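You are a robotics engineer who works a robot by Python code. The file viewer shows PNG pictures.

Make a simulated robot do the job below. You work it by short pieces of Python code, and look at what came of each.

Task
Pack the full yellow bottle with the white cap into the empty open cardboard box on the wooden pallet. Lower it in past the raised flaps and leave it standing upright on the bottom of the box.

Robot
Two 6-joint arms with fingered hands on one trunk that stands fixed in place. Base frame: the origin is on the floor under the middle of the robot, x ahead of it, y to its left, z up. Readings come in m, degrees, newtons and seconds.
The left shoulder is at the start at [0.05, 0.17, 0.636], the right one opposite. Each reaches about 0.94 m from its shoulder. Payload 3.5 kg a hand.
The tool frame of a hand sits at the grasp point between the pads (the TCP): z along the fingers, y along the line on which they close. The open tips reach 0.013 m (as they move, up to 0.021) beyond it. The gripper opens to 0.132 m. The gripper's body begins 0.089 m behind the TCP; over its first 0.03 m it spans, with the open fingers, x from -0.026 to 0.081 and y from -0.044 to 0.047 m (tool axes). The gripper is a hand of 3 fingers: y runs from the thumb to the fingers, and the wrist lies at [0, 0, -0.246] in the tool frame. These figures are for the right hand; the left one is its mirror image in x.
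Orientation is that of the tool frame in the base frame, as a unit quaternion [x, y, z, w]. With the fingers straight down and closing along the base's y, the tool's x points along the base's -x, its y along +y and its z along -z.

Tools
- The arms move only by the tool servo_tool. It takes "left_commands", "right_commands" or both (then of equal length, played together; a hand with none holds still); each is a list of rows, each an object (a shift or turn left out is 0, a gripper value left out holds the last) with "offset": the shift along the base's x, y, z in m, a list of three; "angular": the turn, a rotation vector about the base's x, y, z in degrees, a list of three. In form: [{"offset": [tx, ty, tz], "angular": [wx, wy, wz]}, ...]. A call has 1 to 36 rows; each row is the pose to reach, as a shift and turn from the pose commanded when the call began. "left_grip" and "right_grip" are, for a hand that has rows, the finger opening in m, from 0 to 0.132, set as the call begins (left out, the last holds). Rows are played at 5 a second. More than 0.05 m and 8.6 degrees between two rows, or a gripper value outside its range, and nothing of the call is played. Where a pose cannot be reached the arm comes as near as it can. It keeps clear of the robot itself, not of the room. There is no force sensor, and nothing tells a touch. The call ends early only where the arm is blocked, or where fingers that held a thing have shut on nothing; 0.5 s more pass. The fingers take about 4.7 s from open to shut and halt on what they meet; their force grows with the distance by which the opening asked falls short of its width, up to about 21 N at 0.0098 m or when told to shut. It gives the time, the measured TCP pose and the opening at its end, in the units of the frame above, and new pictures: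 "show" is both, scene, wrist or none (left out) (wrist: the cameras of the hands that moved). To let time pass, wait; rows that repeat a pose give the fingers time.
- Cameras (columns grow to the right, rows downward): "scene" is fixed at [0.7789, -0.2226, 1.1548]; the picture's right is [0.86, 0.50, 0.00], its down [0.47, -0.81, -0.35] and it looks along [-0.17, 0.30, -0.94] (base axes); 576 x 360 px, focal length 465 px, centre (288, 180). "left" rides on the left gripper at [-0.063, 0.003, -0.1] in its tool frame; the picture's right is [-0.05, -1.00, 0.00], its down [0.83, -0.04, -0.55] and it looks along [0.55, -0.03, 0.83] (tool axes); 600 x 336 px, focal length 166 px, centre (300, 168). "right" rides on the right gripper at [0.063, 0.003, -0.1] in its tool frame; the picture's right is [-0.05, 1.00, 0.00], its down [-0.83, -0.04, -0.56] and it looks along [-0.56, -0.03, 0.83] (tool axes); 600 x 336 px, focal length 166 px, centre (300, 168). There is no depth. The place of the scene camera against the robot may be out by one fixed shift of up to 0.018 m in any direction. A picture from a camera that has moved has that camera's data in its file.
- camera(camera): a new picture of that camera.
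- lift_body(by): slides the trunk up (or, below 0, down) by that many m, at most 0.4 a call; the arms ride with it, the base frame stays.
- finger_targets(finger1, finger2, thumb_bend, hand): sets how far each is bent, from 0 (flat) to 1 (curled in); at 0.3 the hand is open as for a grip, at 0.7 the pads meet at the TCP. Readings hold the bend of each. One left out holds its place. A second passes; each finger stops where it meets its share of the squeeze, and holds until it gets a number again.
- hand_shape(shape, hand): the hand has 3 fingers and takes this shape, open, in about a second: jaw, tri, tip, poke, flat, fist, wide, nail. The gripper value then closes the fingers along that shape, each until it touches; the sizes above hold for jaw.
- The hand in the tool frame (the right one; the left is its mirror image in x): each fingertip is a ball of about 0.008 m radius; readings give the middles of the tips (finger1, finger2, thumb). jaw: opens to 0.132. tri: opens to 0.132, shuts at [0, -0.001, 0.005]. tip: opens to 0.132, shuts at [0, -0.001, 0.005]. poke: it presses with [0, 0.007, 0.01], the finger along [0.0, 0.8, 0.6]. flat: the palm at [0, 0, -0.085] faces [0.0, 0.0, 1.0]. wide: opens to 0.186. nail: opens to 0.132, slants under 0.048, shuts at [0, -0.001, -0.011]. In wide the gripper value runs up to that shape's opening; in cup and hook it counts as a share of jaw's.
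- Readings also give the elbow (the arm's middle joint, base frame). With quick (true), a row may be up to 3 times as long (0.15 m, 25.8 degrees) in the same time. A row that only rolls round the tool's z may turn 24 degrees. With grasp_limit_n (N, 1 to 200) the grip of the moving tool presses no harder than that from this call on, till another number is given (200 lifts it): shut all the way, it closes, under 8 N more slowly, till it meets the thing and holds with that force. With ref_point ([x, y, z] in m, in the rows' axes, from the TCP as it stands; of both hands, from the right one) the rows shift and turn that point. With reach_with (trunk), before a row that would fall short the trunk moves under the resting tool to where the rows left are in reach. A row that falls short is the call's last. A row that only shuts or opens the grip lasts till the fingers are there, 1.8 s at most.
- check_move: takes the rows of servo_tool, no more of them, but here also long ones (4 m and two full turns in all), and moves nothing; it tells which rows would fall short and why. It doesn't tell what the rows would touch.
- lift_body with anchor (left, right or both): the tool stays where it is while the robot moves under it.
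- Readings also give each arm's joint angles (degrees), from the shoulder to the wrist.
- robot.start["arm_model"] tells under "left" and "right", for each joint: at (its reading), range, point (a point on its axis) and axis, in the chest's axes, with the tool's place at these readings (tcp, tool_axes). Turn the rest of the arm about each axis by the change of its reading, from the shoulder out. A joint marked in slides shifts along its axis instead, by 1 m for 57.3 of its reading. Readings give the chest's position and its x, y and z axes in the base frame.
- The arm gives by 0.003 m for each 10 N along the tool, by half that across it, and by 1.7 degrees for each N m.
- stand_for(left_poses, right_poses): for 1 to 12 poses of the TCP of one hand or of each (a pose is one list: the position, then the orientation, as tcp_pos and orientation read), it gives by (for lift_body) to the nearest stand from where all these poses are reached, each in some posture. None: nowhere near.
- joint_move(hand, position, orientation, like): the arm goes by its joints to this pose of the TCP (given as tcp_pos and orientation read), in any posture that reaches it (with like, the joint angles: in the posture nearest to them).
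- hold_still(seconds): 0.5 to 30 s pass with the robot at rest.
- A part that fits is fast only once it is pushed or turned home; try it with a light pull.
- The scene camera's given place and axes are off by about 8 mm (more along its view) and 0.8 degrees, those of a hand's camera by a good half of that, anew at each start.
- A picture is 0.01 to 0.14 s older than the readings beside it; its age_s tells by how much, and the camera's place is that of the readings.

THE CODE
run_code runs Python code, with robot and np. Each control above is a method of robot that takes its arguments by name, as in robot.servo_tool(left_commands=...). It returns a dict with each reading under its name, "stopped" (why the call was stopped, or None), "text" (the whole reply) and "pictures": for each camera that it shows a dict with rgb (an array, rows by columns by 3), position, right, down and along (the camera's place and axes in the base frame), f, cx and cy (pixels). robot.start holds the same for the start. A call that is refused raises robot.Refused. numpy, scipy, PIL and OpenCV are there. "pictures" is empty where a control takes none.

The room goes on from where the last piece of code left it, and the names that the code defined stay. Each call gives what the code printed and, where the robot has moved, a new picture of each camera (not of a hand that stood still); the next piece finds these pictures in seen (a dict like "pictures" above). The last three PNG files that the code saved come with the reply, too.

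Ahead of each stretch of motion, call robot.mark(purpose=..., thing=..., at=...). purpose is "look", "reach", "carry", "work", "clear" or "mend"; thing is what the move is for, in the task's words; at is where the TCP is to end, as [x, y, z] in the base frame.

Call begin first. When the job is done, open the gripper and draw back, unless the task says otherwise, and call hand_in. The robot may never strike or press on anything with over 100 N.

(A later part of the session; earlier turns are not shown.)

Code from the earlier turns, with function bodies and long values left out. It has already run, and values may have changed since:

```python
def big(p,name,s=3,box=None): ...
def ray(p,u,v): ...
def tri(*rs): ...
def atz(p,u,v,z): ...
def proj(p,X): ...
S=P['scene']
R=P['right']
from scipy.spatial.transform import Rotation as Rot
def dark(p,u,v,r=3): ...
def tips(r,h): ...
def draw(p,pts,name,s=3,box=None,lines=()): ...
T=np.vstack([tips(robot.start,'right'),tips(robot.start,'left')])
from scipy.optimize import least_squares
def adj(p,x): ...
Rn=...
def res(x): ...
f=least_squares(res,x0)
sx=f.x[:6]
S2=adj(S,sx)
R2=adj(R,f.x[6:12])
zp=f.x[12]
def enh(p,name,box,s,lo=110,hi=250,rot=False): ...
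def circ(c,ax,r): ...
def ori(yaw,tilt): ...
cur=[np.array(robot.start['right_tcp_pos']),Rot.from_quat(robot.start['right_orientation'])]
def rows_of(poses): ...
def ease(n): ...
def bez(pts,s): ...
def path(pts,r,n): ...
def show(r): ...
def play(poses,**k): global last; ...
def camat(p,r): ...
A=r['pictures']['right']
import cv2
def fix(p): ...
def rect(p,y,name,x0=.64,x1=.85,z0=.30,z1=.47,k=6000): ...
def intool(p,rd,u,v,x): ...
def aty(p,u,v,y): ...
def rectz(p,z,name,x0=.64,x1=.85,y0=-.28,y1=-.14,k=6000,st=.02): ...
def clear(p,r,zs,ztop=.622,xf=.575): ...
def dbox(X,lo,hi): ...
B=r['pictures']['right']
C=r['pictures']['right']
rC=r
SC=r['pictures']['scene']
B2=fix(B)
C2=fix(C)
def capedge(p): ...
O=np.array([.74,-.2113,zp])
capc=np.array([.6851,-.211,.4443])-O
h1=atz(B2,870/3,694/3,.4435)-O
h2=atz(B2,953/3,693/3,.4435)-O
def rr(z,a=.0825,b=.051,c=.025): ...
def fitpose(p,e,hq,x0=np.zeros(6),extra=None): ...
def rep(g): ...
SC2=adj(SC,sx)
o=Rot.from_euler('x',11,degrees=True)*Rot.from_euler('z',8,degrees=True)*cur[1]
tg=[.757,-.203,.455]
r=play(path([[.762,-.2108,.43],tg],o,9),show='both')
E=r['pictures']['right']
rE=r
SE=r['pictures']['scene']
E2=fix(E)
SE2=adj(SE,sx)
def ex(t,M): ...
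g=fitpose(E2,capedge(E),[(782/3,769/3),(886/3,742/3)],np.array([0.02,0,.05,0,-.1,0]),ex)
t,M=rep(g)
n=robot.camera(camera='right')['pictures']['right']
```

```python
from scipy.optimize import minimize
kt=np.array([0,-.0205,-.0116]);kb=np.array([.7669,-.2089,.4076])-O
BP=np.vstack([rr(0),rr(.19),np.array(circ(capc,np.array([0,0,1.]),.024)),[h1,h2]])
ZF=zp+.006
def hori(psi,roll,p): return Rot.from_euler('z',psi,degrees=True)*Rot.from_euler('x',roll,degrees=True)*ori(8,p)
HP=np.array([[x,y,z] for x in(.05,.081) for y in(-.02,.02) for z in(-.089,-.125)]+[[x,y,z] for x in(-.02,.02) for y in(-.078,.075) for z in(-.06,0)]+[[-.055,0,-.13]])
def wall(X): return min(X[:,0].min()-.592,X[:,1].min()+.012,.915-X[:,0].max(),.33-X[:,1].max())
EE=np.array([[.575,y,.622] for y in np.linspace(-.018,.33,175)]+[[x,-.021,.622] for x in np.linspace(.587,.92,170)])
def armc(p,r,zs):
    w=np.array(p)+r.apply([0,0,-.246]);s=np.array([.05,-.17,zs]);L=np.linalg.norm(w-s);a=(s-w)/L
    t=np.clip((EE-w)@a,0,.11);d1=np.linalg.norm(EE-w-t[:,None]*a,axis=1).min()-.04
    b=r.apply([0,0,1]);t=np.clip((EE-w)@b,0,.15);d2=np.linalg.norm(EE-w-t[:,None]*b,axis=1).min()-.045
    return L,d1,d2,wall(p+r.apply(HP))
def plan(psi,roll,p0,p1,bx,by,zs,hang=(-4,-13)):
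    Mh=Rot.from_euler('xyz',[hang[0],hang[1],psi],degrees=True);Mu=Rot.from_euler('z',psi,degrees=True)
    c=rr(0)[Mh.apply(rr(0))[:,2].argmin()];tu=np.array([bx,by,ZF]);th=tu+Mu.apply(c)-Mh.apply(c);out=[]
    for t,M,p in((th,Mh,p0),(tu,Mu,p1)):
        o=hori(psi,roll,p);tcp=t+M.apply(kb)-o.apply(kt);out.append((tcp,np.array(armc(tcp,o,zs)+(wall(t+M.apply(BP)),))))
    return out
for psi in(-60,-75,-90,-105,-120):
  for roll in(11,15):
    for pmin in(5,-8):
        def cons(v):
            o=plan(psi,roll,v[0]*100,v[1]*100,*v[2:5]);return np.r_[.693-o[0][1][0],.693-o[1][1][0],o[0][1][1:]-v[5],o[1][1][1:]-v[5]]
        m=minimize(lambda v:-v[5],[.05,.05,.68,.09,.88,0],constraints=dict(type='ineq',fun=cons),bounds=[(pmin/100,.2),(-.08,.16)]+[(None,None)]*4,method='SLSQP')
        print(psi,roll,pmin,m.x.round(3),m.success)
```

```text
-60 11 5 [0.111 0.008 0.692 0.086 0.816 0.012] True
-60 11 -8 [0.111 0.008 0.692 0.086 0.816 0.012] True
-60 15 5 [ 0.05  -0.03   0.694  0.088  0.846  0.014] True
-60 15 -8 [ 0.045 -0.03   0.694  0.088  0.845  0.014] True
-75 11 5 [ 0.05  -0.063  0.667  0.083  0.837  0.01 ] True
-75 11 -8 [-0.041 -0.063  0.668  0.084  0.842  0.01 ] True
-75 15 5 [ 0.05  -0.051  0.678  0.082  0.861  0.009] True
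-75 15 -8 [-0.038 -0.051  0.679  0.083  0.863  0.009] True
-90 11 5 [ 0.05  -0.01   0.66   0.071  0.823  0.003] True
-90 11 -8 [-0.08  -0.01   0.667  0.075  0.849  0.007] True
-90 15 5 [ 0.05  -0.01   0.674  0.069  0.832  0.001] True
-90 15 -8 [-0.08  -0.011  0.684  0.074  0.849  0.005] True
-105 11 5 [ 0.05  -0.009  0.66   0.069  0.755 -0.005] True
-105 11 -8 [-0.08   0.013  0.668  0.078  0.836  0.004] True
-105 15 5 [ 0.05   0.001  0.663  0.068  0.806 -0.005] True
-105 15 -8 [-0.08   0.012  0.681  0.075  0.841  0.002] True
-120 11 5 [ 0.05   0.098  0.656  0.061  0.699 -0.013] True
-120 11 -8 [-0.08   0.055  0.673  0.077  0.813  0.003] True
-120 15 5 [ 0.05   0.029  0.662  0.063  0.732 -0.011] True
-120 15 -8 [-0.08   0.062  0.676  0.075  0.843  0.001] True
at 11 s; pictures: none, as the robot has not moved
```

```python
np.set_printoptions(suppress=True,linewidth=170)
for psi in(60,30,0,-20,-35,-45,-55,-65,-150,-180):
  for roll in(11,15,19):
        def cons(v):
            o=plan(psi,roll,v[0]*100,v[1]*100,*v[2:5]);return np.r_[.695-o[0][1][0],.695-o[1][1][0],o[0][1][1:]-v[5],o[1][1][1:]-v[5]]
        m=minimize(lambda v:-v[5],[.05,.05,.68,.09,.88,0],constraints=dict(type='ineq',fun=cons),bounds=[(-.1,.25),(-.12,.2)]+[(None,None)]*4,method='SLSQP');v=m.x
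        o=plan(psi,roll,v[0]*100,v[1]*100,*v[2:5])
        print(psi,roll,v.round(3),o[0][1].round(3),o[1][1].round(3))
```

```text
60 11 [ 0.115  0.2    0.714  0.102  0.647 -0.011] [ 0.658 -0.003  0.008 -0.011 -0.007] [ 0.695 -0.011  0.015  0.024  0.024]
60 15 [-0.003  0.2    0.704  0.097  0.652 -0.021] [ 0.69   0.007  0.035 -0.021 -0.011] [ 0.695 -0.021  0.003  0.018  0.02 ]
60 19 [ 0.023  0.2    0.695  0.082  0.689 -0.029] [ 0.681  0.005  0.004 -0.029 -0.027] [ 0.695 -0.029 -0.02  -0.     0.004]
30 11 [ 0.048  0.191  0.733  0.089  0.75  -0.001] [ 0.678  0.018  0.038  0.012 -0.001] [ 0.695 -0.001  0.013  0.034  0.023]
30 15 [ 0.05   0.194  0.729  0.106  0.721 -0.005] [ 0.68   0.011  0.041  0.011 -0.005] [ 0.695 -0.005  0.016  0.046  0.041]
30 19 [ 0.044  0.198  0.727  0.123  0.677 -0.008] [ 0.686  0.004  0.045  0.011 -0.008] [ 0.695 -0.008  0.019  0.055  0.045]
0 11 [0.051 0.172 0.743 0.062 0.785 0.002] [0.682 0.023 0.039 0.018 0.002] [0.695 0.002 0.01  0.008 0.023]
0 15 [0.052 0.167 0.741 0.077 0.783 0.001] [0.68  0.02  0.039 0.016 0.001] [0.695 0.001 0.009 0.021 0.038]
0 19 [ 0.036  0.158  0.738  0.092  0.776 -0.002] [ 0.682  0.017  0.039  0.017 -0.002] [ 0.695 -0.002  0.009  0.035  0.053]
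-20 11 [0.034 0.15  0.73  0.066 0.811 0.005] [0.691 0.026 0.061 0.018 0.005] [0.695 0.005 0.028 0.005 0.009]
-20 15 [0.048 0.107 0.731 0.07  0.784 0.006] [0.673 0.018 0.052 0.014 0.006] [0.695 0.006 0.014 0.006 0.013]
-20 19 [0.035 0.121 0.73  0.078 0.828 0.005] [0.68  0.021 0.044 0.013 0.005] [0.695 0.005 0.008 0.012 0.021]
-35 11 [0.043 0.109 0.716 0.073 0.809 0.007] [0.688 0.023 0.052 0.015 0.007] [0.695 0.007 0.039 0.009 0.007]
-35 15 [0.027 0.086 0.718 0.077 0.824 0.009] [0.685 0.023 0.051 0.015 0.009] [0.695 0.009 0.026 0.009 0.01 ]
-35 19 [0.042 0.057 0.718 0.08  0.834 0.009] [0.673 0.017 0.037 0.009 0.009] [0.695 0.009 0.011 0.009 0.014]
-45 11 [0.046 0.078 0.708 0.079 0.805 0.009] [0.69  0.022 0.049 0.019 0.009] [0.695 0.009 0.043 0.014 0.009]
-45 15 [0.038 0.046 0.71  0.082 0.823 0.011] [0.684 0.021 0.043 0.017 0.011] [0.695 0.011 0.027 0.013 0.011]
-45 19 [ 0.024 -0.12   0.669  0.044  0.831 -0.033] [ 0.624  0.006 -0.003 -0.027 -0.03 ] [ 0.678 -0.014 -0.033 -0.033 -0.027]
-55 11 [0.051 0.034 0.698 0.085 0.811 0.011] [0.694 0.022 0.046 0.024 0.011] [0.695 0.011 0.04  0.019 0.011]
-55 15 [ 0.039 -0.12   0.68   0.04   0.846 -0.035] [ 0.655  0.016  0.02   0.002 -0.029] [ 0.691 -0.014 -0.035 -0.035 -0.034]
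-55 19 [ 0.05  -0.018  0.7    0.09   0.871  0.013] [0.684 0.015 0.023 0.015 0.013] [0.695 0.013 0.013 0.02  0.017]
-65 11 [ 0.094 -0.066  0.685  0.088  0.816  0.013] [0.695 0.017 0.033 0.027 0.013] [0.693 0.013 0.013 0.02  0.013]
-65 15 [ 0.05  -0.12   0.695  0.042  0.836 -0.036] [ 0.675  0.02   0.038  0.033 -0.027] [ 0.689 -0.015 -0.036 -0.036 -0.032]
-65 19 [ 0.05  -0.12   0.71   0.047  0.836 -0.034] [ 0.675  0.017  0.038  0.042 -0.022] [ 0.69  -0.016 -0.034 -0.034 -0.027]
-150 11 [-0.1    0.057  0.682  0.095  0.784  0.003] [0.695 0.022 0.066 0.02  0.008] [0.695 0.003 0.048 0.003 0.003]
-150 15 [-0.1    0.053  0.68   0.093  0.805  0.002] [0.695 0.021 0.06  0.018 0.006] [0.695 0.002 0.038 0.002 0.002]
-150 19 [-0.1    0.05   0.676  0.088  0.83  -0.002] [0.695 0.019 0.049 0.014 0.003] [ 0.695 -0.002  0.026 -0.002 -0.002]
-180 11 [-0.1    0.018  0.676  0.111  0.786  0.003] [0.695 0.021 0.061 0.003 0.008] [0.695 0.003 0.038 0.009 0.003]
-180 15 [-0.1    0.017  0.672  0.106  0.777 -0.001] [ 0.695  0.017  0.057 -0.001  0.004] [ 0.695 -0.001  0.034  0.005 -0.001]
-180 19 [-0.1    0.016  0.667  0.101  0.772 -0.005] [ 0.695  0.013  0.052 -0.005 -0.001] [ 0.695 -0.005  0.029  0.    -0.005]
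at 11 s; pictures: none, as the robot has not moved
```

```python
robot.mark(purpose="carry",thing="yellow bottle with the white cap",at=[.757,-.203,.845])
r=robot.lift_body(by=.39);show(r);rF=r
cur[0]=cur[0]+[0,0,r['chest position'][2]-rE['chest position'][2]]
F=robot.camera(camera='right')['pictures']['right'];LF=robot.camera(camera='left')['pictures']['left']
big(F,'r.png',3);big(LF,'l.png',3)
```

```text
stopped None
time 16.6
right_tcp_pos [0.7561, -0.2021, 0.8467]
right_orientation [-0.055, 0.982, 0.106, 0.147]
right_opening 0.0088
right_bend [0.74, 0.74, 0.5]
right_fingertips [[0.0123, 0.008, -0.0106], [-0.0115, 0.0081, -0.0112], [0.0, -0.0224, -0.0115]]
right_joint angles [7.9, 94.6, 0.0, 12.9, 15.4, -80.4, -105.1]
left_tcp_pos [0.5267, 0.1904, 0.9114]
chest position [0.0015, -0.0005, 1.0249]
at 17 s; pictures: scene, right, left, r.png, l.png
```

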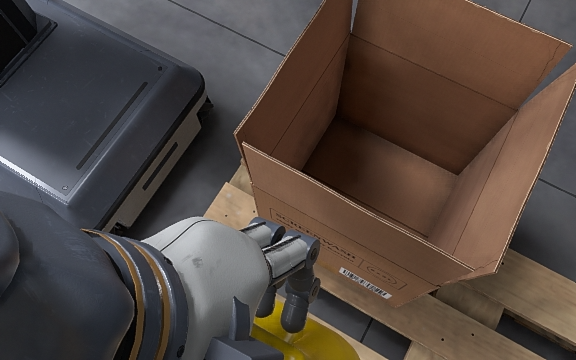

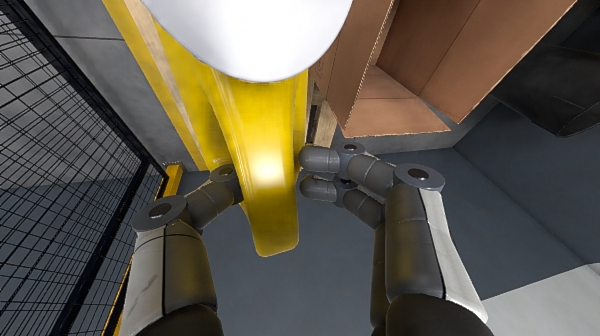

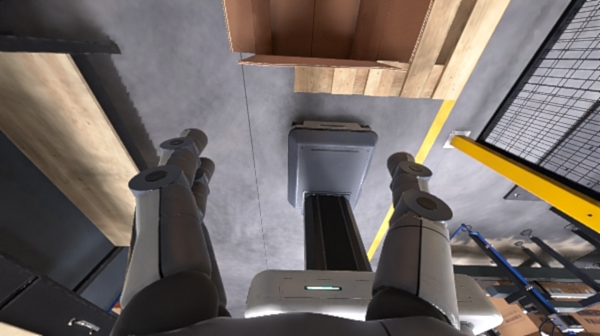

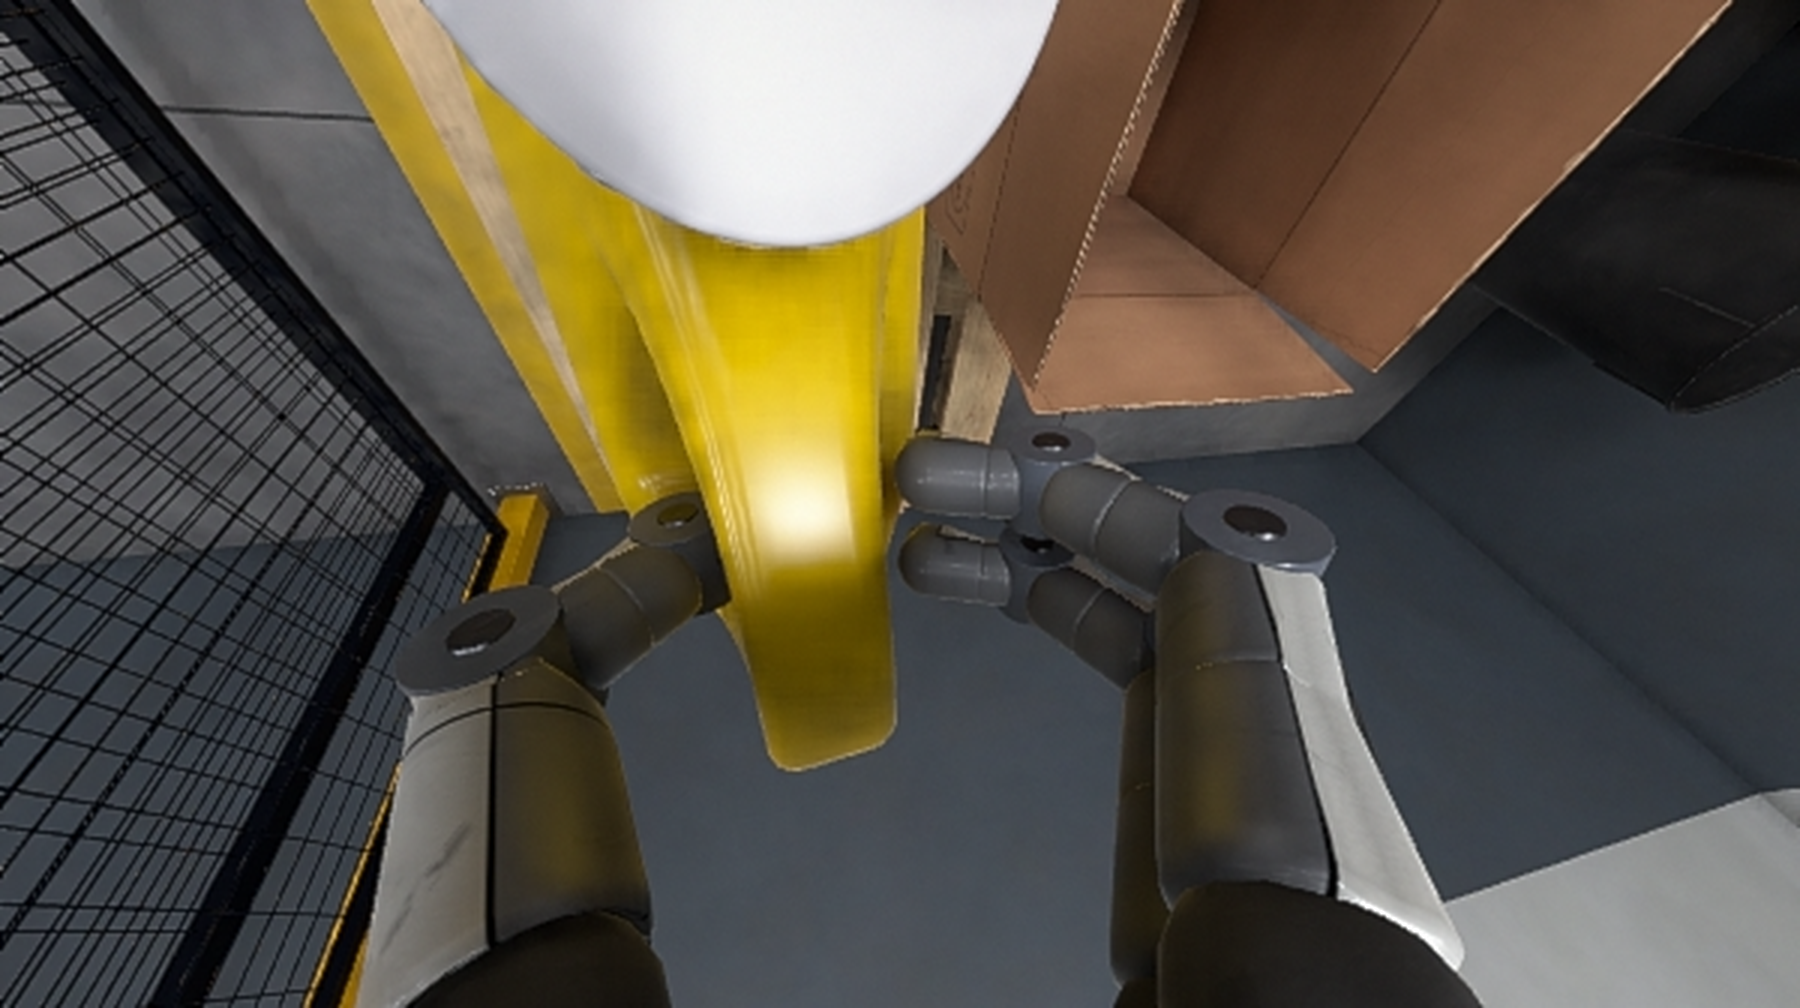

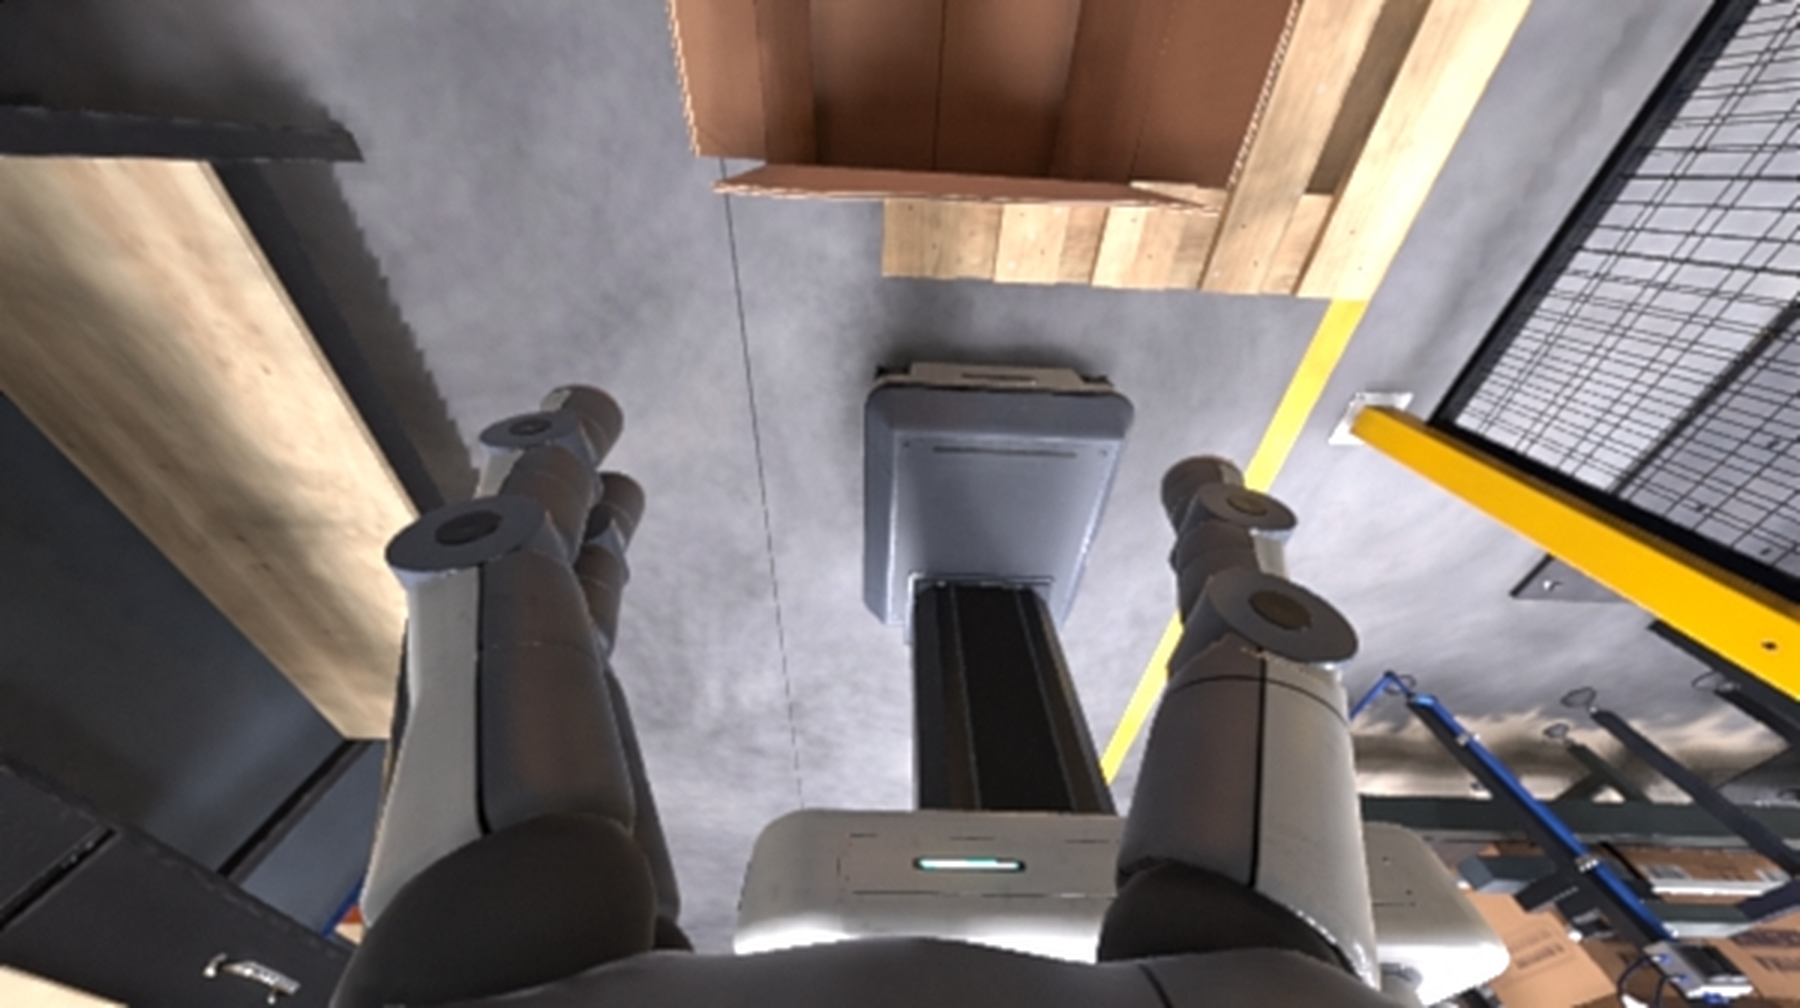

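```python
F2=fix(F)
print('pallet edge L',atz(LF,883/3,275/3,zp),atz(LF,1368/3,299/3,zp),'R',atz(R2,398/3,80/3,zp))
print('-y flap near',tri(ray(S2,242.7,142.7),ray(LF,1230/3,186/3)))
print('near flap',tri(ray(S2,234.5,133.3),ray(LF,1213/3,211/3)))
print('-y flap far',tri(ray(S2,474.7,270.3),ray(F2,1033/3,392/3)))
print('far flap',tri(ray(S2,496,272.3),ray(F2,1034/3,413/3)))
print('+y flap far',tri(ray(S2,572.3,45.7),ray(F2,1374/3,373/3)))
print('fold',tri(ray(S2,1555/3,110),ray(F2,1255/3,289/3)),tri(ray(S2,1052/3,33),ray(LF,767/3,162/3)))
print('floor',tri(ray(S2,1374/3,524/3),ray(F2,1128/3,195/3)),tri(ray(S2,1008/3,347/3),ray(LF,818/3,165/3)))
print([atz(LF,u/3,v/3,.622) for u,v in[(713,187),(1213,211),(1230,186),(696,154)]])
for a in[(-58,15,9,0,.697,.088,.835)]:
    for o in plan(*a): print(o[0].round(4),o[1].round(3))
top=np.array([.715,.155,.95])
pl=path([[.74,-.203,.93],[.72,-.17,.97],[.715,-.02,.96],top],hori(-58,15,9),26)
print(robot.check_move(right_commands=rows_of(pl))['text'])
for (p,o),s in zip(pl,ease(26)):
    M=Rot.from_euler('xyz',[-4,-13,-58*s],degrees=True);X=p+o.apply(kt)+M.apply(BP-kb)
    print(p.round(3),'low',X[:,2].min().round(3),'ymax',X[:29,1].max().round(3),'xmin',X[:,0].min().round(3),'wrist',(p+o.apply([0,0,-.246])).round(3))
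```

```text
pallet edge L [0.4493 0.2156 0.1383] [ 0.4533 -0.5873  0.1383] R [ 0.4472 -0.5831  0.1383]
-y flap near (array([ 0.5915, -0.0231,  0.6241]), [0.0008, 0.0008])
near flap (array([ 0.5763, -0.0173,  0.6255]), [0.0016, 0.0016])
-y flap far (array([ 0.9163, -0.0218,  0.609 ]), [0.0007, 0.0007])
far flap (array([ 0.94  , -0.0119,  0.608 ]), [0.0003, 0.0003])
+y flap far (array([0.9169, 0.3501, 0.6097]), [0.0004, 0.0004])
fold (array([0.9215, 0.3507, 0.4286]), [0.0013, 0.0013]) (array([0.5922, 0.3147, 0.4728]), [0.0019, 0.0019])
floor (array([0.9191, 0.3454, 0.1192]), [0.0015, 0.0015]) (array([0.5943, 0.3115, 0.1693]), [0.0031, 0.0031])
[array([0.5745, 0.3178, 0.622 ]), array([ 0.5777, -0.0184,  0.622 ]), array([ 0.5923, -0.024 ,  0.622 ]), array([0.5921, 0.3259, 0.622 ])]
[0.7143 0.1435 0.4272] [0.686 0.014 0.025 0.02  0.014]
[0.731  0.0809 0.4076] [0.69  0.012 0.026 0.021 0.014]
every row is in reach
right fingertips at the last pose, as now bent (base frame): [[0.71, 0.17, 0.962], [0.724, 0.151, 0.967], [0.695, 0.142, 0.958]]
[ 0.757 -0.203  0.846] low 0.564 ymax -0.196 xmin 0.645 wrist [ 0.689 -0.257  1.076]
[ 0.756 -0.203  0.85 ] low 0.568 ymax -0.195 xmin 0.644 wrist [ 0.688 -0.257  1.08 ]
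[ 0.754 -0.203  0.856] low 0.575 ymax -0.195 xmin 0.642 wrist [ 0.686 -0.256  1.087]
[ 0.753 -0.202  0.865] low 0.583 ymax -0.193 xmin 0.64 wrist [ 0.683 -0.254  1.095]
[ 0.75  -0.201  0.875] low 0.593 ymax -0.191 xmin 0.637 wrist [ 0.68  -0.251  1.105]
[ 0.748 -0.199  0.886] low 0.604 ymax -0.188 xmin 0.634 wrist [ 0.676 -0.247  1.116]
[ 0.745 -0.195  0.897] low 0.615 ymax -0.184 xmin 0.631 wrist [ 0.672 -0.241  1.127]
[ 0.741 -0.189  0.908] low 0.625 ymax -0.177 xmin 0.627 wrist [ 0.668 -0.234  1.138]
[ 0.738 -0.182  0.918] low 0.636 ymax -0.168 xmin 0.624 wrist [ 0.663 -0.224  1.149]
[ 0.735 -0.171  0.928] low 0.645 ymax -0.156 xmin 0.621 wrist [ 0.659 -0.211  1.158]
[ 0.732 -0.158  0.936] low 0.653 ymax -0.141 xmin 0.618 wrist [ 0.654 -0.195  1.167]
[ 0.729 -0.142  0.943] low 0.66 ymax -0.124 xmin 0.616 wrist [ 0.65  -0.175  1.174]
[ 0.726 -0.122  0.948] low 0.666 ymax -0.102 xmin 0.615 wrist [ 0.647 -0.153  1.179]
[ 0.723 -0.1    0.952] low 0.67 ymax -0.079 xmin 0.612 wrist [ 0.644 -0.128  1.184]
[ 0.721 -0.075  0.955] low 0.672 ymax -0.052 xmin 0.61 wrist [ 0.641 -0.1    1.187]
[ 0.719 -0.049  0.957] low 0.674 ymax -0.024 xmin 0.608 wrist [ 0.639 -0.07   1.188]
[ 0.718 -0.02   0.957] low 0.674 ymax 0.006 xmin 0.606 wrist [ 0.638 -0.039  1.189]
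[0.717 0.008 0.957] low 0.674 ymax 0.036 xmin 0.605 wrist [ 0.637 -0.007  1.189]
[0.716 0.037 0.956] low 0.673 ymax 0.066 xmin 0.605 wrist [0.636 0.024 1.188]
[0.716 0.064 0.955] low 0.672 ymax 0.094 xmin 0.605 wrist [0.636 0.053 1.187]
[0.715 0.089 0.954] low 0.671 ymax 0.12 xmin 0.605 wrist [0.636 0.08  1.186]
[0.715 0.111 0.952] low 0.67 ymax 0.143 xmin 0.606 wrist [0.636 0.104 1.185]
[0.715 0.129 0.951] low 0.669 ymax 0.162 xmin 0.606 wrist [0.637 0.124 1.185]
[0.715 0.143 0.951] low 0.668 ymax 0.176 xmin 0.607 wrist [0.637 0.139 1.184]
[0.715 0.152 0.95 ] low 0.667 ymax 0.186 xmin 0.607 wrist [0.637 0.148 1.183]
[0.715 0.155 0.95 ] low 0.667 ymax 0.189 xmin 0.607 wrist [0.637 0.151 1.183]
at 17 s; pictures: scene
```

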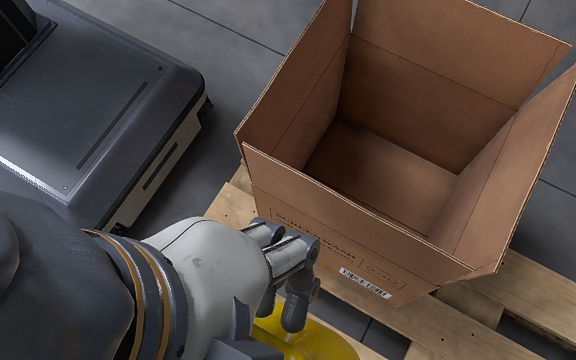

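```python
top=np.array([.722,.155,.945])
pl=path([[.74,-.203,.93],[.72,-.17,.97],[.72,-.02,.955],top],hori(-58,15,9),28)
Lr=[dict(offset=(np.array([-.07,.10,0])*s).tolist()) for s in np.r_[ease(14),np.ones(14)]]
ck=robot.check_move(right_commands=rows_of(pl),left_commands=Lr)['text'];print(ck)
if 'every row is in reach' in ck:
    robot.mark(purpose="carry",thing="yellow bottle with the white cap",at=top.tolist())
    r=play(pl,left_commands=Lr,show='both');rH=r;H=r['pictures']['right'];SH=r['pictures']['scene']
    big(H,'r.png',3);big(SH,'s.png',3)
```

```text
every row is in reach
left fingertips at the last pose, as now bent (base frame): [[0.468, 0.365, 0.908], [0.444, 0.365, 0.908], [0.456, 0.216, 0.909]]
right fingertips at the last pose, as now bent (base frame): [[0.717, 0.17, 0.957], [0.731, 0.151, 0.962], [0.702, 0.142, 0.953]]
stopped None
time 23.1
right_tcp_pos [0.7217, 0.1564, 0.946]
right_orientation [0.425, 0.891, 0.075, 0.142]
right_opening 0.0088
right_bend [0.74, 0.74, 0.5]
right_fingertips [[0.0123, 0.008, -0.0106], [-0.0115, 0.0081, -0.0112], [0.0, -0.0224, -0.0115]]
right_joint angles [-28.6, 103.0, 0.0, 15.6, -8.1, -86.3, -10.9]
left_tcp_pos [0.4562, 0.2928, 0.9141]
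chest position [0.0014, 0.0013, 1.0251]
at 23 s; pictures: scene, right, left, r.png, s.png
```

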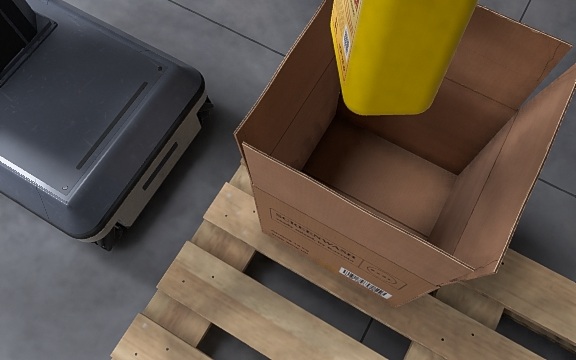

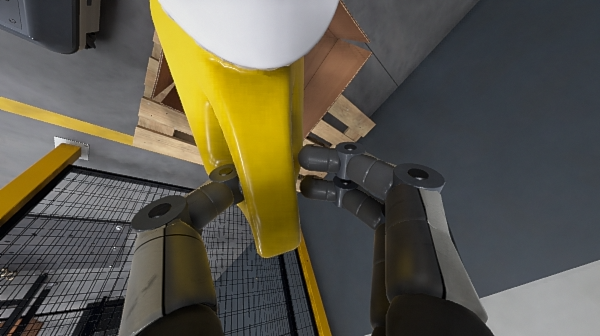

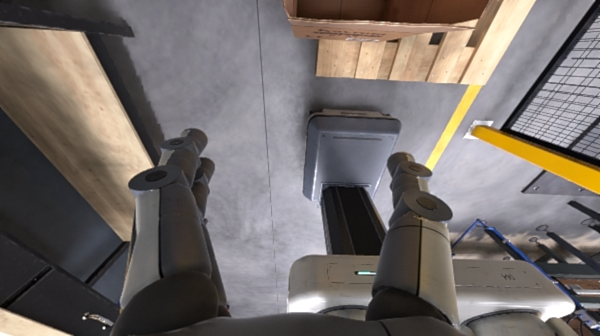

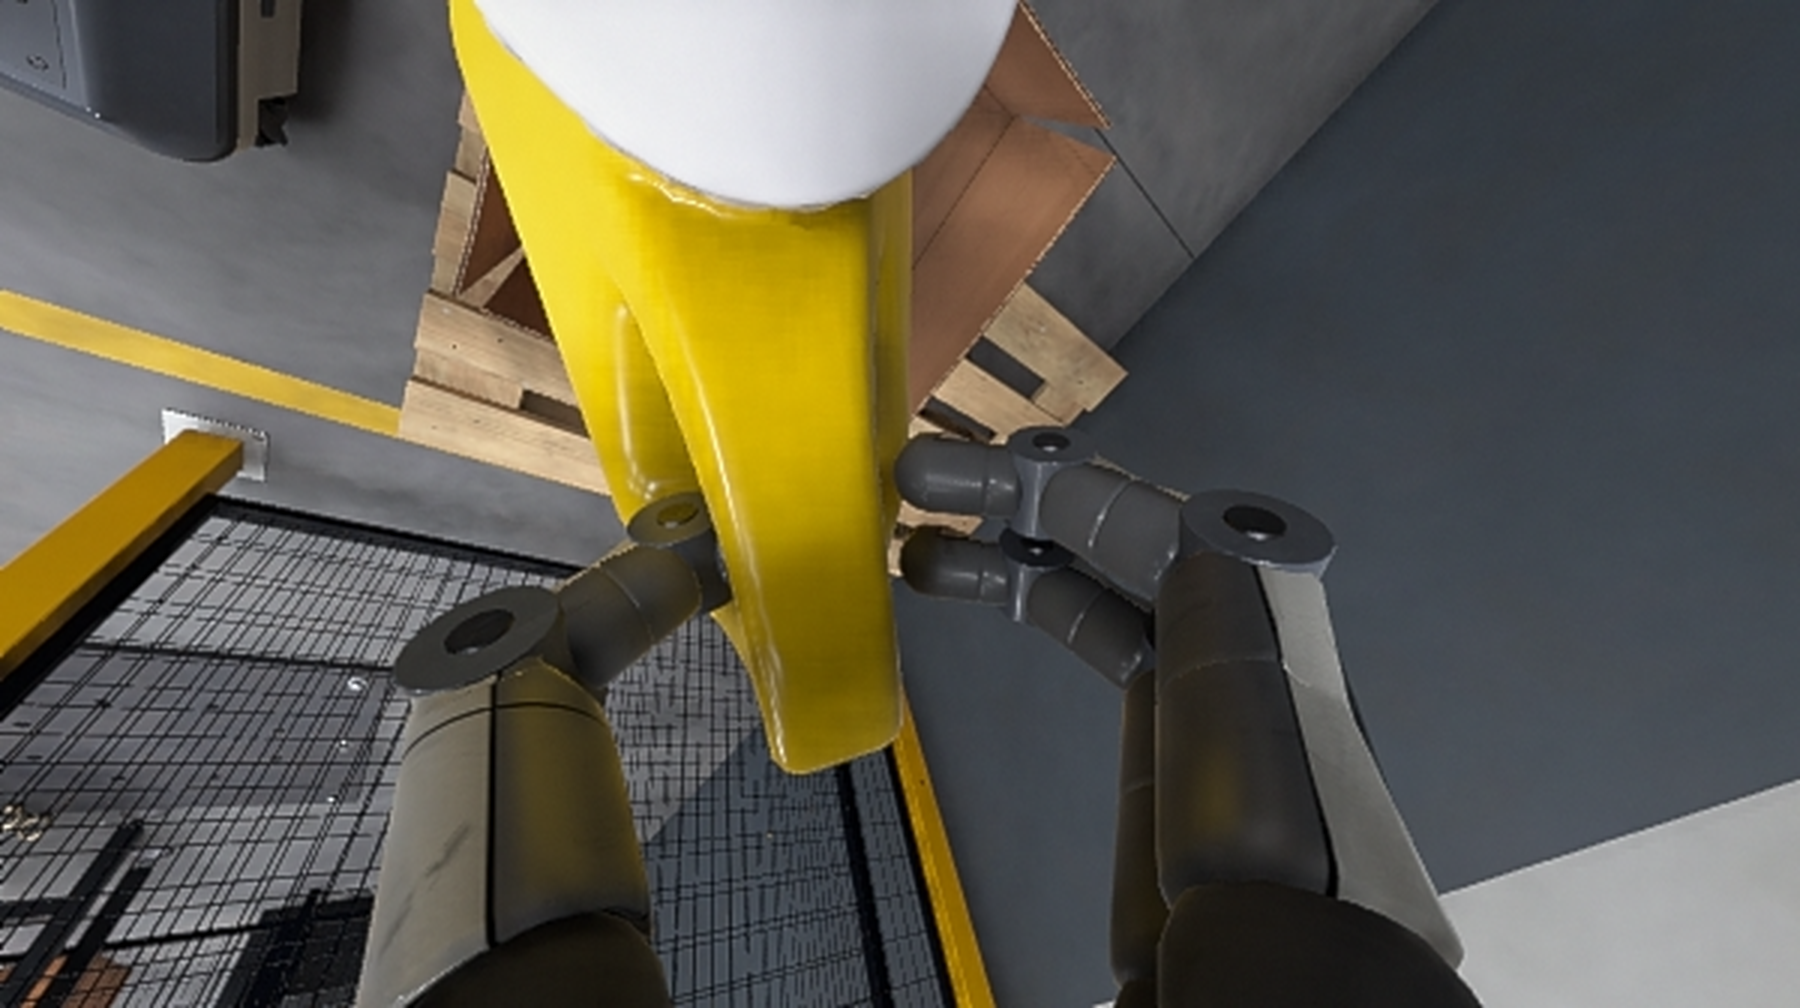

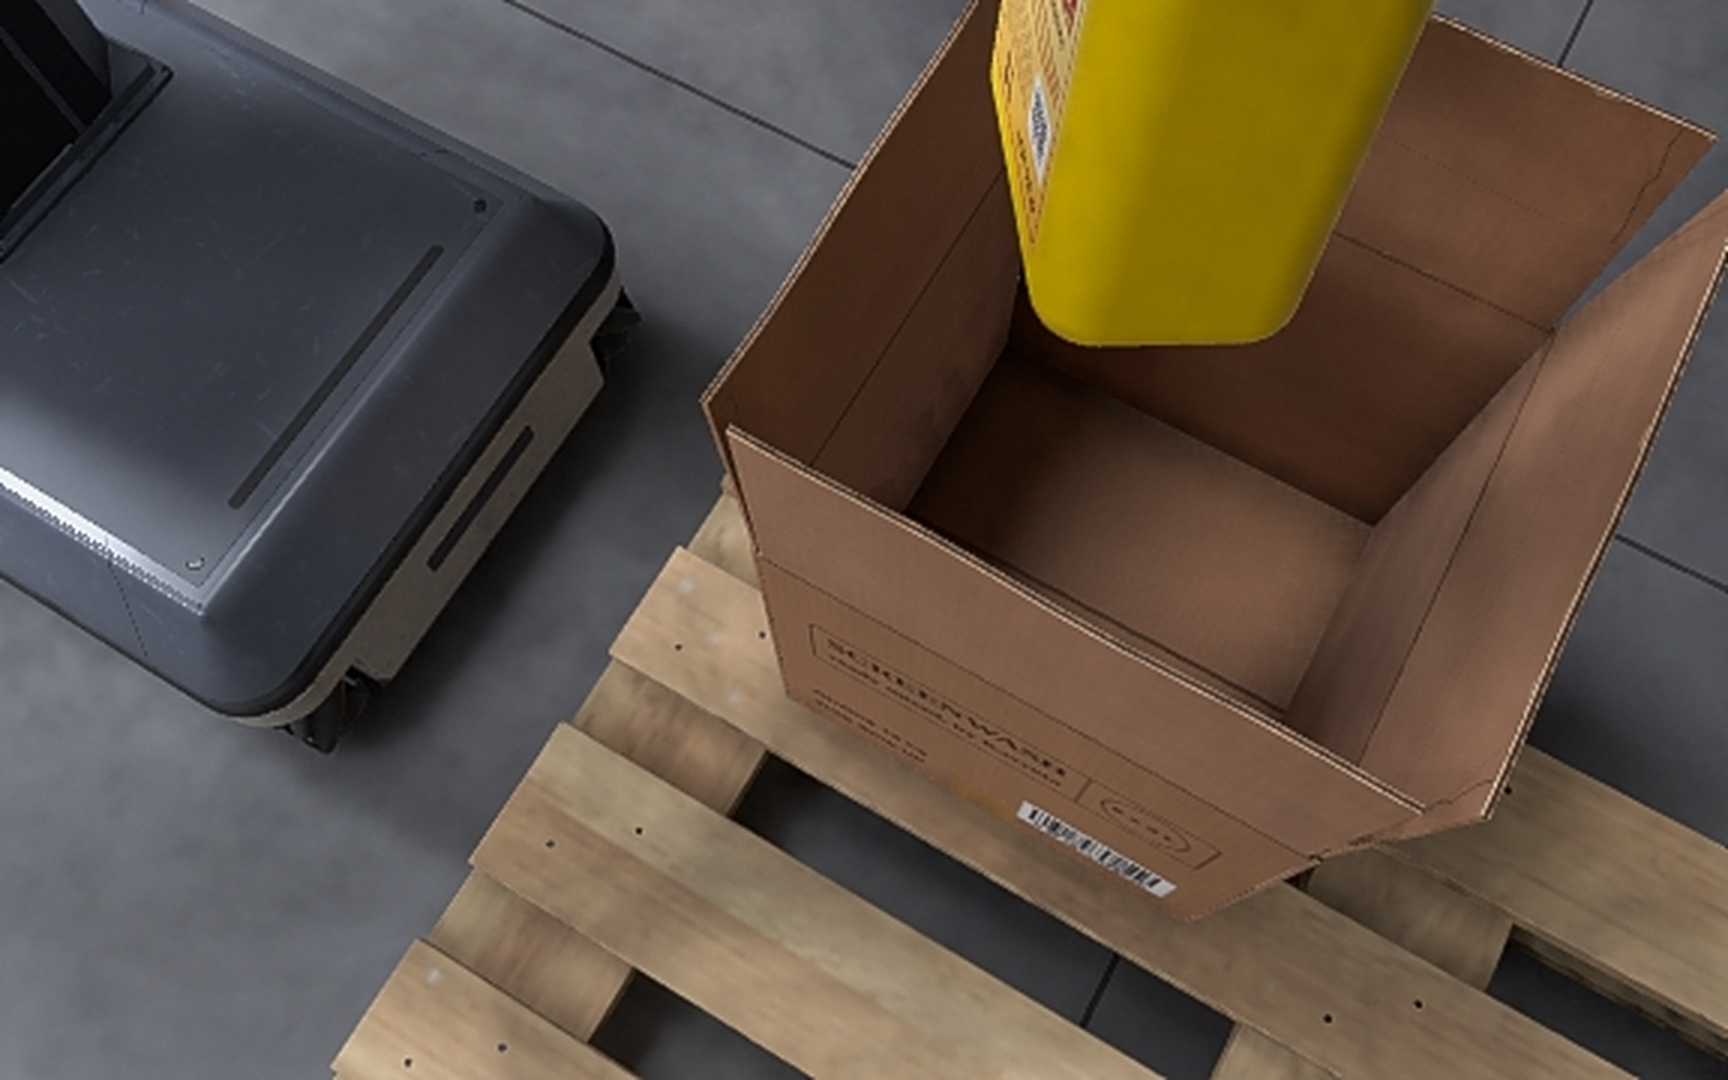

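```python
H2=fix(H);SH2=adj(SH,sx)
def capedge(p):
    a=np.asarray(p['rgb']).astype(int);thr=a[20,265,2]*.72;m=((a[...,2]>=a[...,0]-4)&(a[...,2]>thr)).astype('uint8')
    m=cv2.morphologyEx(m,cv2.MORPH_OPEN,np.ones((5,5)));n,l=cv2.connectedComponents(m);m=(l==l[20,265]).astype('uint8')
    c=max(cv2.findContours(m,cv2.RETR_EXTERNAL,cv2.CHAIN_APPROX_NONE)[0],key=len)[:,0]+.5
    return c[c[:,1]>3][::6]
x0=np.r_[np.array([.72,.11,.69])-O,Rot.from_euler('xyz',[-4,-13,-58],degrees=True).as_rotvec()]
g=fitpose(H2,capedge(H),[(786/3,772/3),(892/3,742/3)],x0)
t,M=rep(g)
print('tips in bottle frame',(M.inv().apply(tips(rH,'right')-t)+O).round(4));print(tips(rH,'right').round(4),'com',t+M.apply([0,0,.12]))
LB=np.array([[.681,-.262,.304],[.79,-.262,.303],[.79,-.262,.1745],[.682,-.262,.1745],[.681,-.262,.304]])-O
sn=robot.camera(camera='scene')['pictures']['scene']
draw(adj(sn,sx),[],'s1.png',6,(300,0,520,140),[t+M.apply(rr(z)) for z in(.005,.08,.15)]+[t+M.apply(LB)])
BX=[[.575,.32,.618],[.575,-.016,.618],[.589,-.022,.618],[.915,-.024,.618]]
draw(H2,[t+M.apply(h1),t+M.apply(h2),[.9169,.3501,.6097]]+list(tips(rH,'right')),'r.png',3,None,[circ(t+M.apply(capc),M.apply([0,0,1]),.023),BX]+[t+M.apply(rr(z)) for z in(.005,.19)])
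```

```text
cost 4.4 base [0.7052 0.1086 0.6844] rpy [ -3.4 -12.3 -56.2] cap [0.6545 0.2177 0.9712]
lowest [0.6869 0.1942 0.6647] min [0.626 0.025 0.665] max [0.782 0.195 0.703]
tips in bottle frame [[ 0.7537 -0.1834  0.4151]
 [ 0.7775 -0.182   0.4153]
 [ 0.7677 -0.2116  0.4057]]
[[0.7169 0.1709 0.9558]
 [0.731  0.1524 0.9609]
 [0.7016 0.1422 0.9512]] com [0.69693515 0.13381582 0.80146208]
at 23 s; pictures: s1.png, r.png
```

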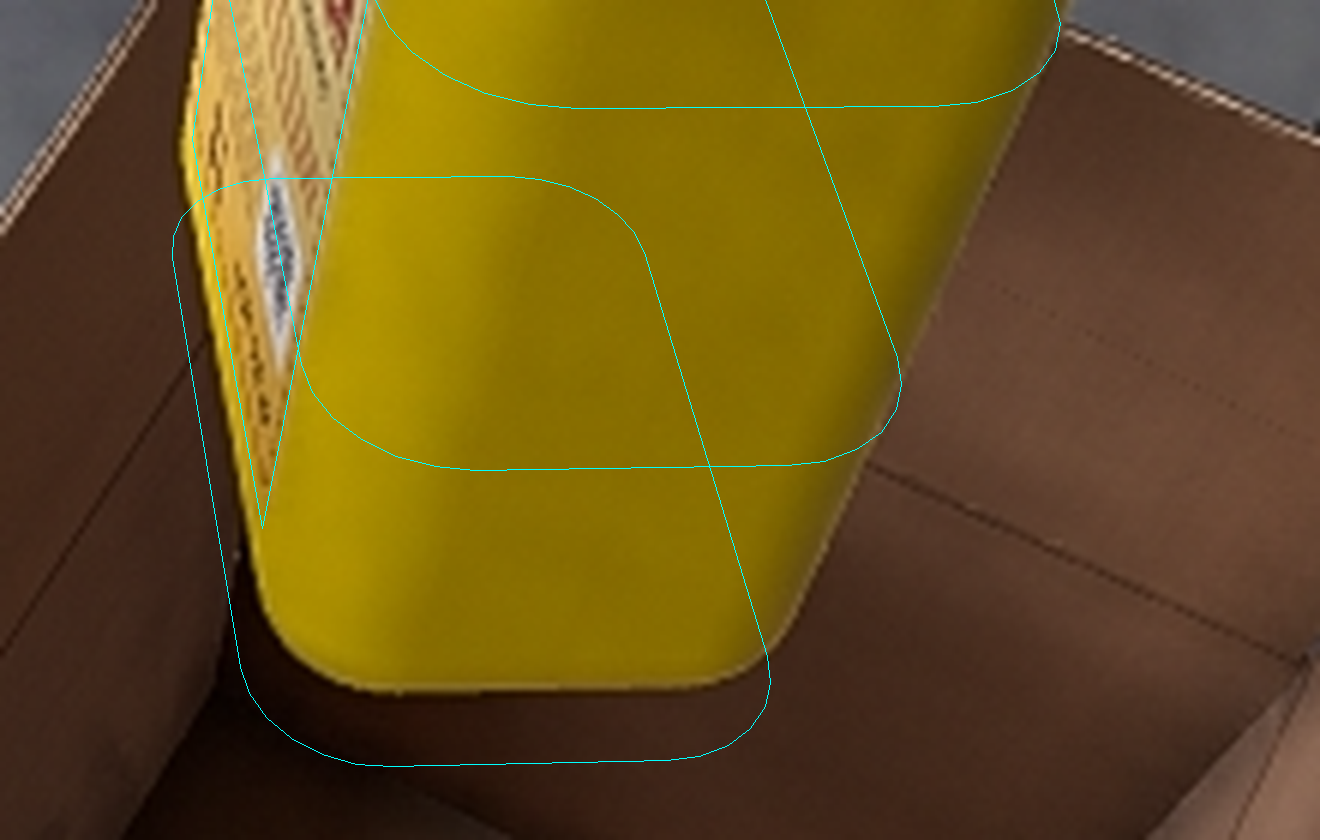

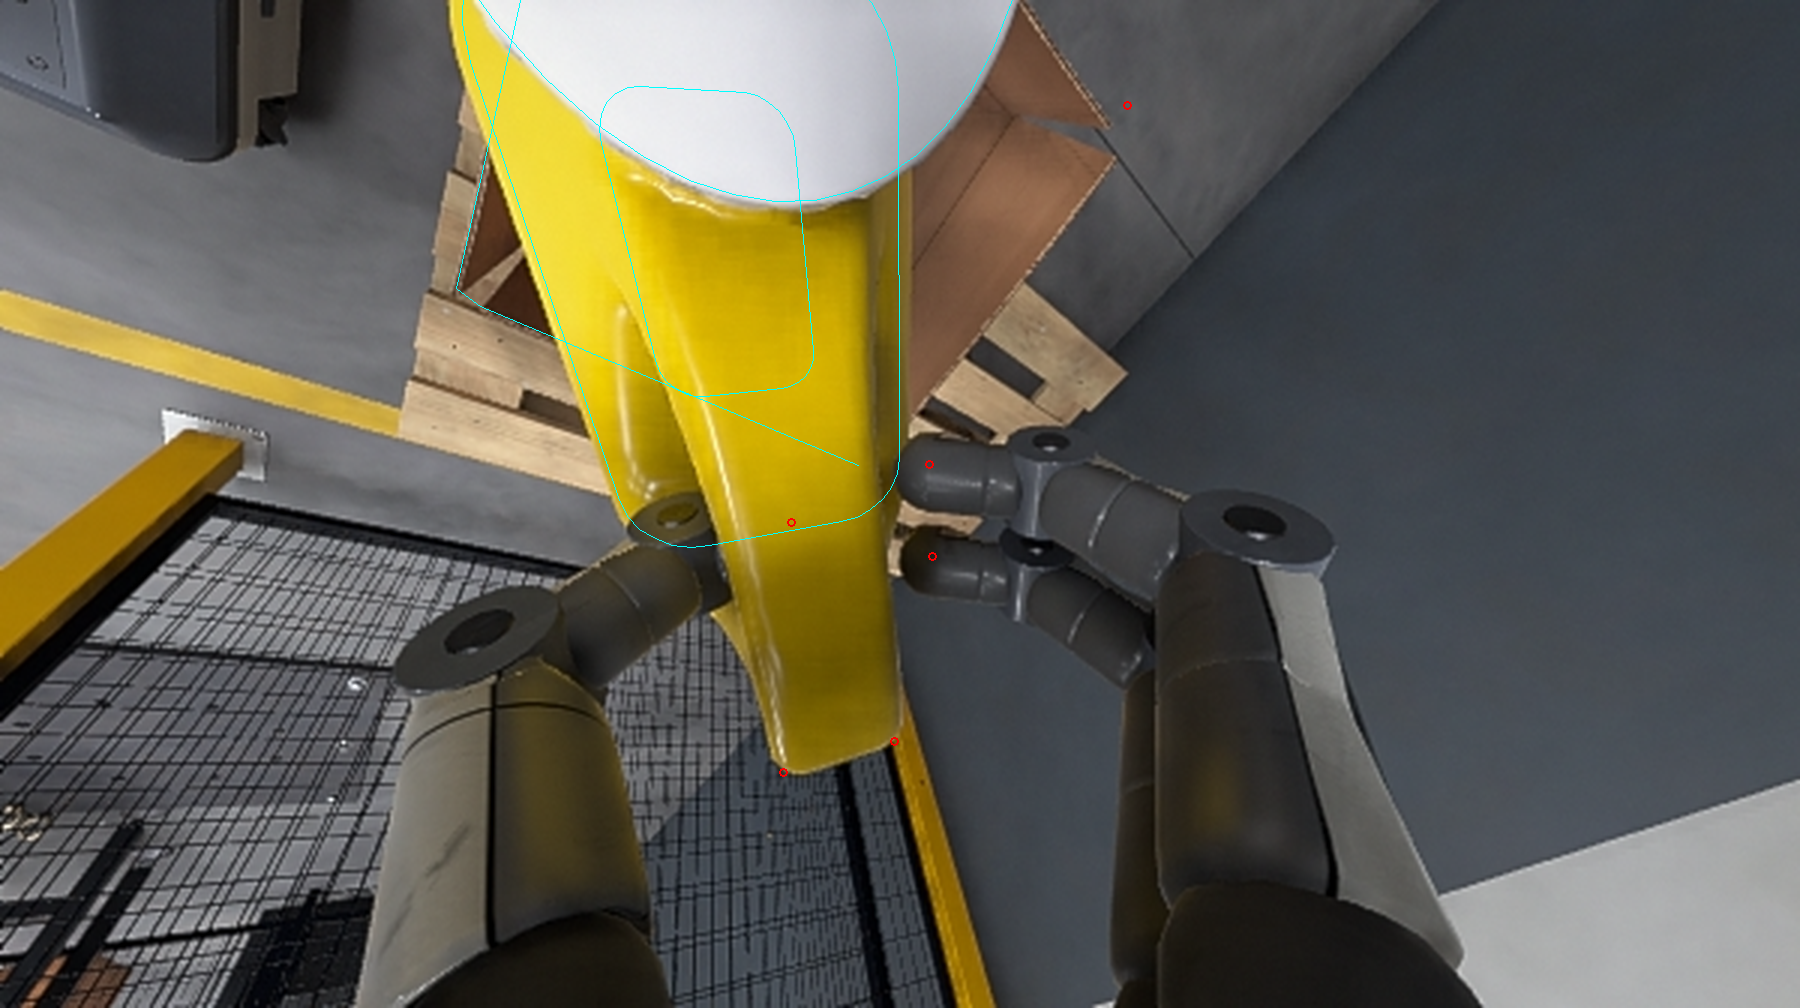

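```python
def fixx(p,h):
    M0=np.array([R[k] for k in('right','down','along')]).T;M1=np.array([p[k] for k in('right','down','along')]).T;M=M1@M0.T
    return adj(p,np.r_[M@h[:3],M@h[3:]])
obsN=[('R',(n//2,n%2,0),q) for n,q in enumerate(Rn)]+[('R',ix,q) for ix,q in[((0,0,1),(233.14,222.5)),((0,1,1),(246.5,230.5)),((1,0,1),(277.5,221.5)),((3,1,1),(376.83,226.5))]]
obsN+=[('S',ix,dark(SH,q[0]/3,q[1]/3)) for ix,q in[((3,0,0),(679,647)),((3,1,0),(762,635)),((2,1,0),(639,830)),((2,0,0),(550,844)),((1,1,0),(502,1048)),((1,0,0),(408,1062)),((3,0,1),(1328,1019)),((3,1,1),(1418,1004))]]
obsN+=[('A',ix,dark(A,q[0]/3,q[1]/3)) for ix,q in[((3,1,0),(1456,52)),((4,0,0),(1674,52)),((4,1,0),(1603,165)),((0,0,1),(563,394)),((0,1,1),(609,440)),((1,0,1),(737,439)),((2,0,1),(885,477)),((2,1,1),(903,510))]]
obsP={'+yfar':[('S',(572.3,45.7)),('F',(458,124.3)),('H',(370,42.7))],'fold':[('S',(518.3,110)),('F',(418.3,96.3)),('H',(338.3,38.7))],'far+y':[('F',(451,130.7)),('H',(372,52.7))],
'near-y':[('S',(234.5,133.3)),('H',(151.7,97.3))],'-ynear':[('S',(242.7,142.7)),('H',(161,103))],'-yfar':[('S',(474.7,270.3)),('F',(344.3,130.7))],'far-y':[('S',(496,272.3)),('F',(344.7,137.7))],
'cap':[('S',(243.1,322.8)),('R',(351.4,235))],'hend':[('R',(342,280)),('A',(343.1,202.1)),('B',(304,232))],'base':[('S',(262.3,231.7)),('R',(406.7,88)),('A',(453.3,36))]}
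ini={'+yfar':[.917,.34,.62],'fold':[.92,.33,.45],'far+y':[.94,.32,.62],'near-y':[.575,-.017,.62],'-ynear':[.59,-.02,.62],'-yfar':[.915,-.02,.62],'far-y':[.94,-.015,.62],'cap':[.687,-.211,.444],'hend':[.8,-.211,.443],'base':[.587,-.017,.14]}
pics={'R':R,'A':A,'B':B,'F':F,'H':H}
def cams(x):
    c={'S':adj(S,x[:6])}
    for i,(k,p) in enumerate(pics.items()): c[k]=adj(fixx(p,x[6:12]),x[20+6*i:26+6*i])
    return c
def res2(x):
    c=cams(x);z=x[12];x0,y0,th,dy,a,b,L=x[13:20];e=[]
    for k,(i,j,kk),q in obsN:
        u=a*j+L*kk;v=dy*i+b*j;e+=list((proj(c[k],[x0+np.cos(th)*u-np.sin(th)*v,y0+np.sin(th)*u+np.cos(th)*v,z])-q)/.3)
    for n,(k,l) in enumerate(obsP.items()):
        for cn,q in l: e+=list((proj(c[cn],x[50+3*n:53+3*n])-q)/.7)
    for X,q in [(T[0],(184,268)),(T[1],(196.8,275.5)),(T[5],(260.5,84.3))]: e+=list((proj(c['S'],X)-q)/2)
    for X,q in [(T[0],(404.5,141)),(T[1],(395.5,168)),(T[2],(199.5,164.5))]: e+=list((proj(c['R'],X)-q)/2.5)
    e+=list(x[:3]/.012)+list(x[3:6]/.01)+list(x[6:9]/.003)+list(x[9:12]/.006)+list(x[20:50]/np.tile([.001]*3+[.002]*3,5))
    return e
f2=least_squares(res2,np.r_[f.x[:20],np.zeros(30),np.ravel(list(ini.values()))],loss='soft_l1');print(f2.cost,f2.x[:20].round(4))
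sd=np.sqrt(np.diag(np.linalg.inv(f2.jac.T@f2.jac)))
for n,k in enumerate(obsP):print(k,f2.x[50+3*n:53+3*n].round(4),sd[50+3*n:53+3*n].round(4))
```

```text
13.695024581369047 [-0.0065  0.0076  0.0078  0.0038  0.0107 -0.0046  0.0008 -0.0002 -0.0003 -0.0013  0.007  -0.0025  0.1457  0.4934 -0.5418 -0.004   0.1705  0.0501  0.0403  0.5315]
+yfar [0.9099 0.3284 0.6218] [0.0023 0.0029 0.0035]
fold [0.9129 0.3202 0.4573] [0.0025 0.0036 0.0054]
far+y [0.9293 0.3193 0.6243] [0.0028 0.0029 0.0038]
near-y [ 0.575  -0.0183  0.6221] [0.0019 0.0017 0.0035]
-ynear [ 0.5904 -0.0236  0.6198] [0.0019 0.0017 0.0036]
-yfar [ 0.91   -0.0287  0.6199] [0.0027 0.003  0.0057]
far-y [ 0.9323 -0.0188  0.6198] [0.0028 0.0031 0.0058]
cap [ 0.6874 -0.2108  0.4453] [0.0016 0.0012 0.0019]
hend [ 0.7982 -0.2115  0.4446] [0.0025 0.0013 0.0018]
base [ 0.5866 -0.0223  0.1479] [0.0015 0.0022 0.0038]
at 23 s; pictures: none, as the robot has not moved
```

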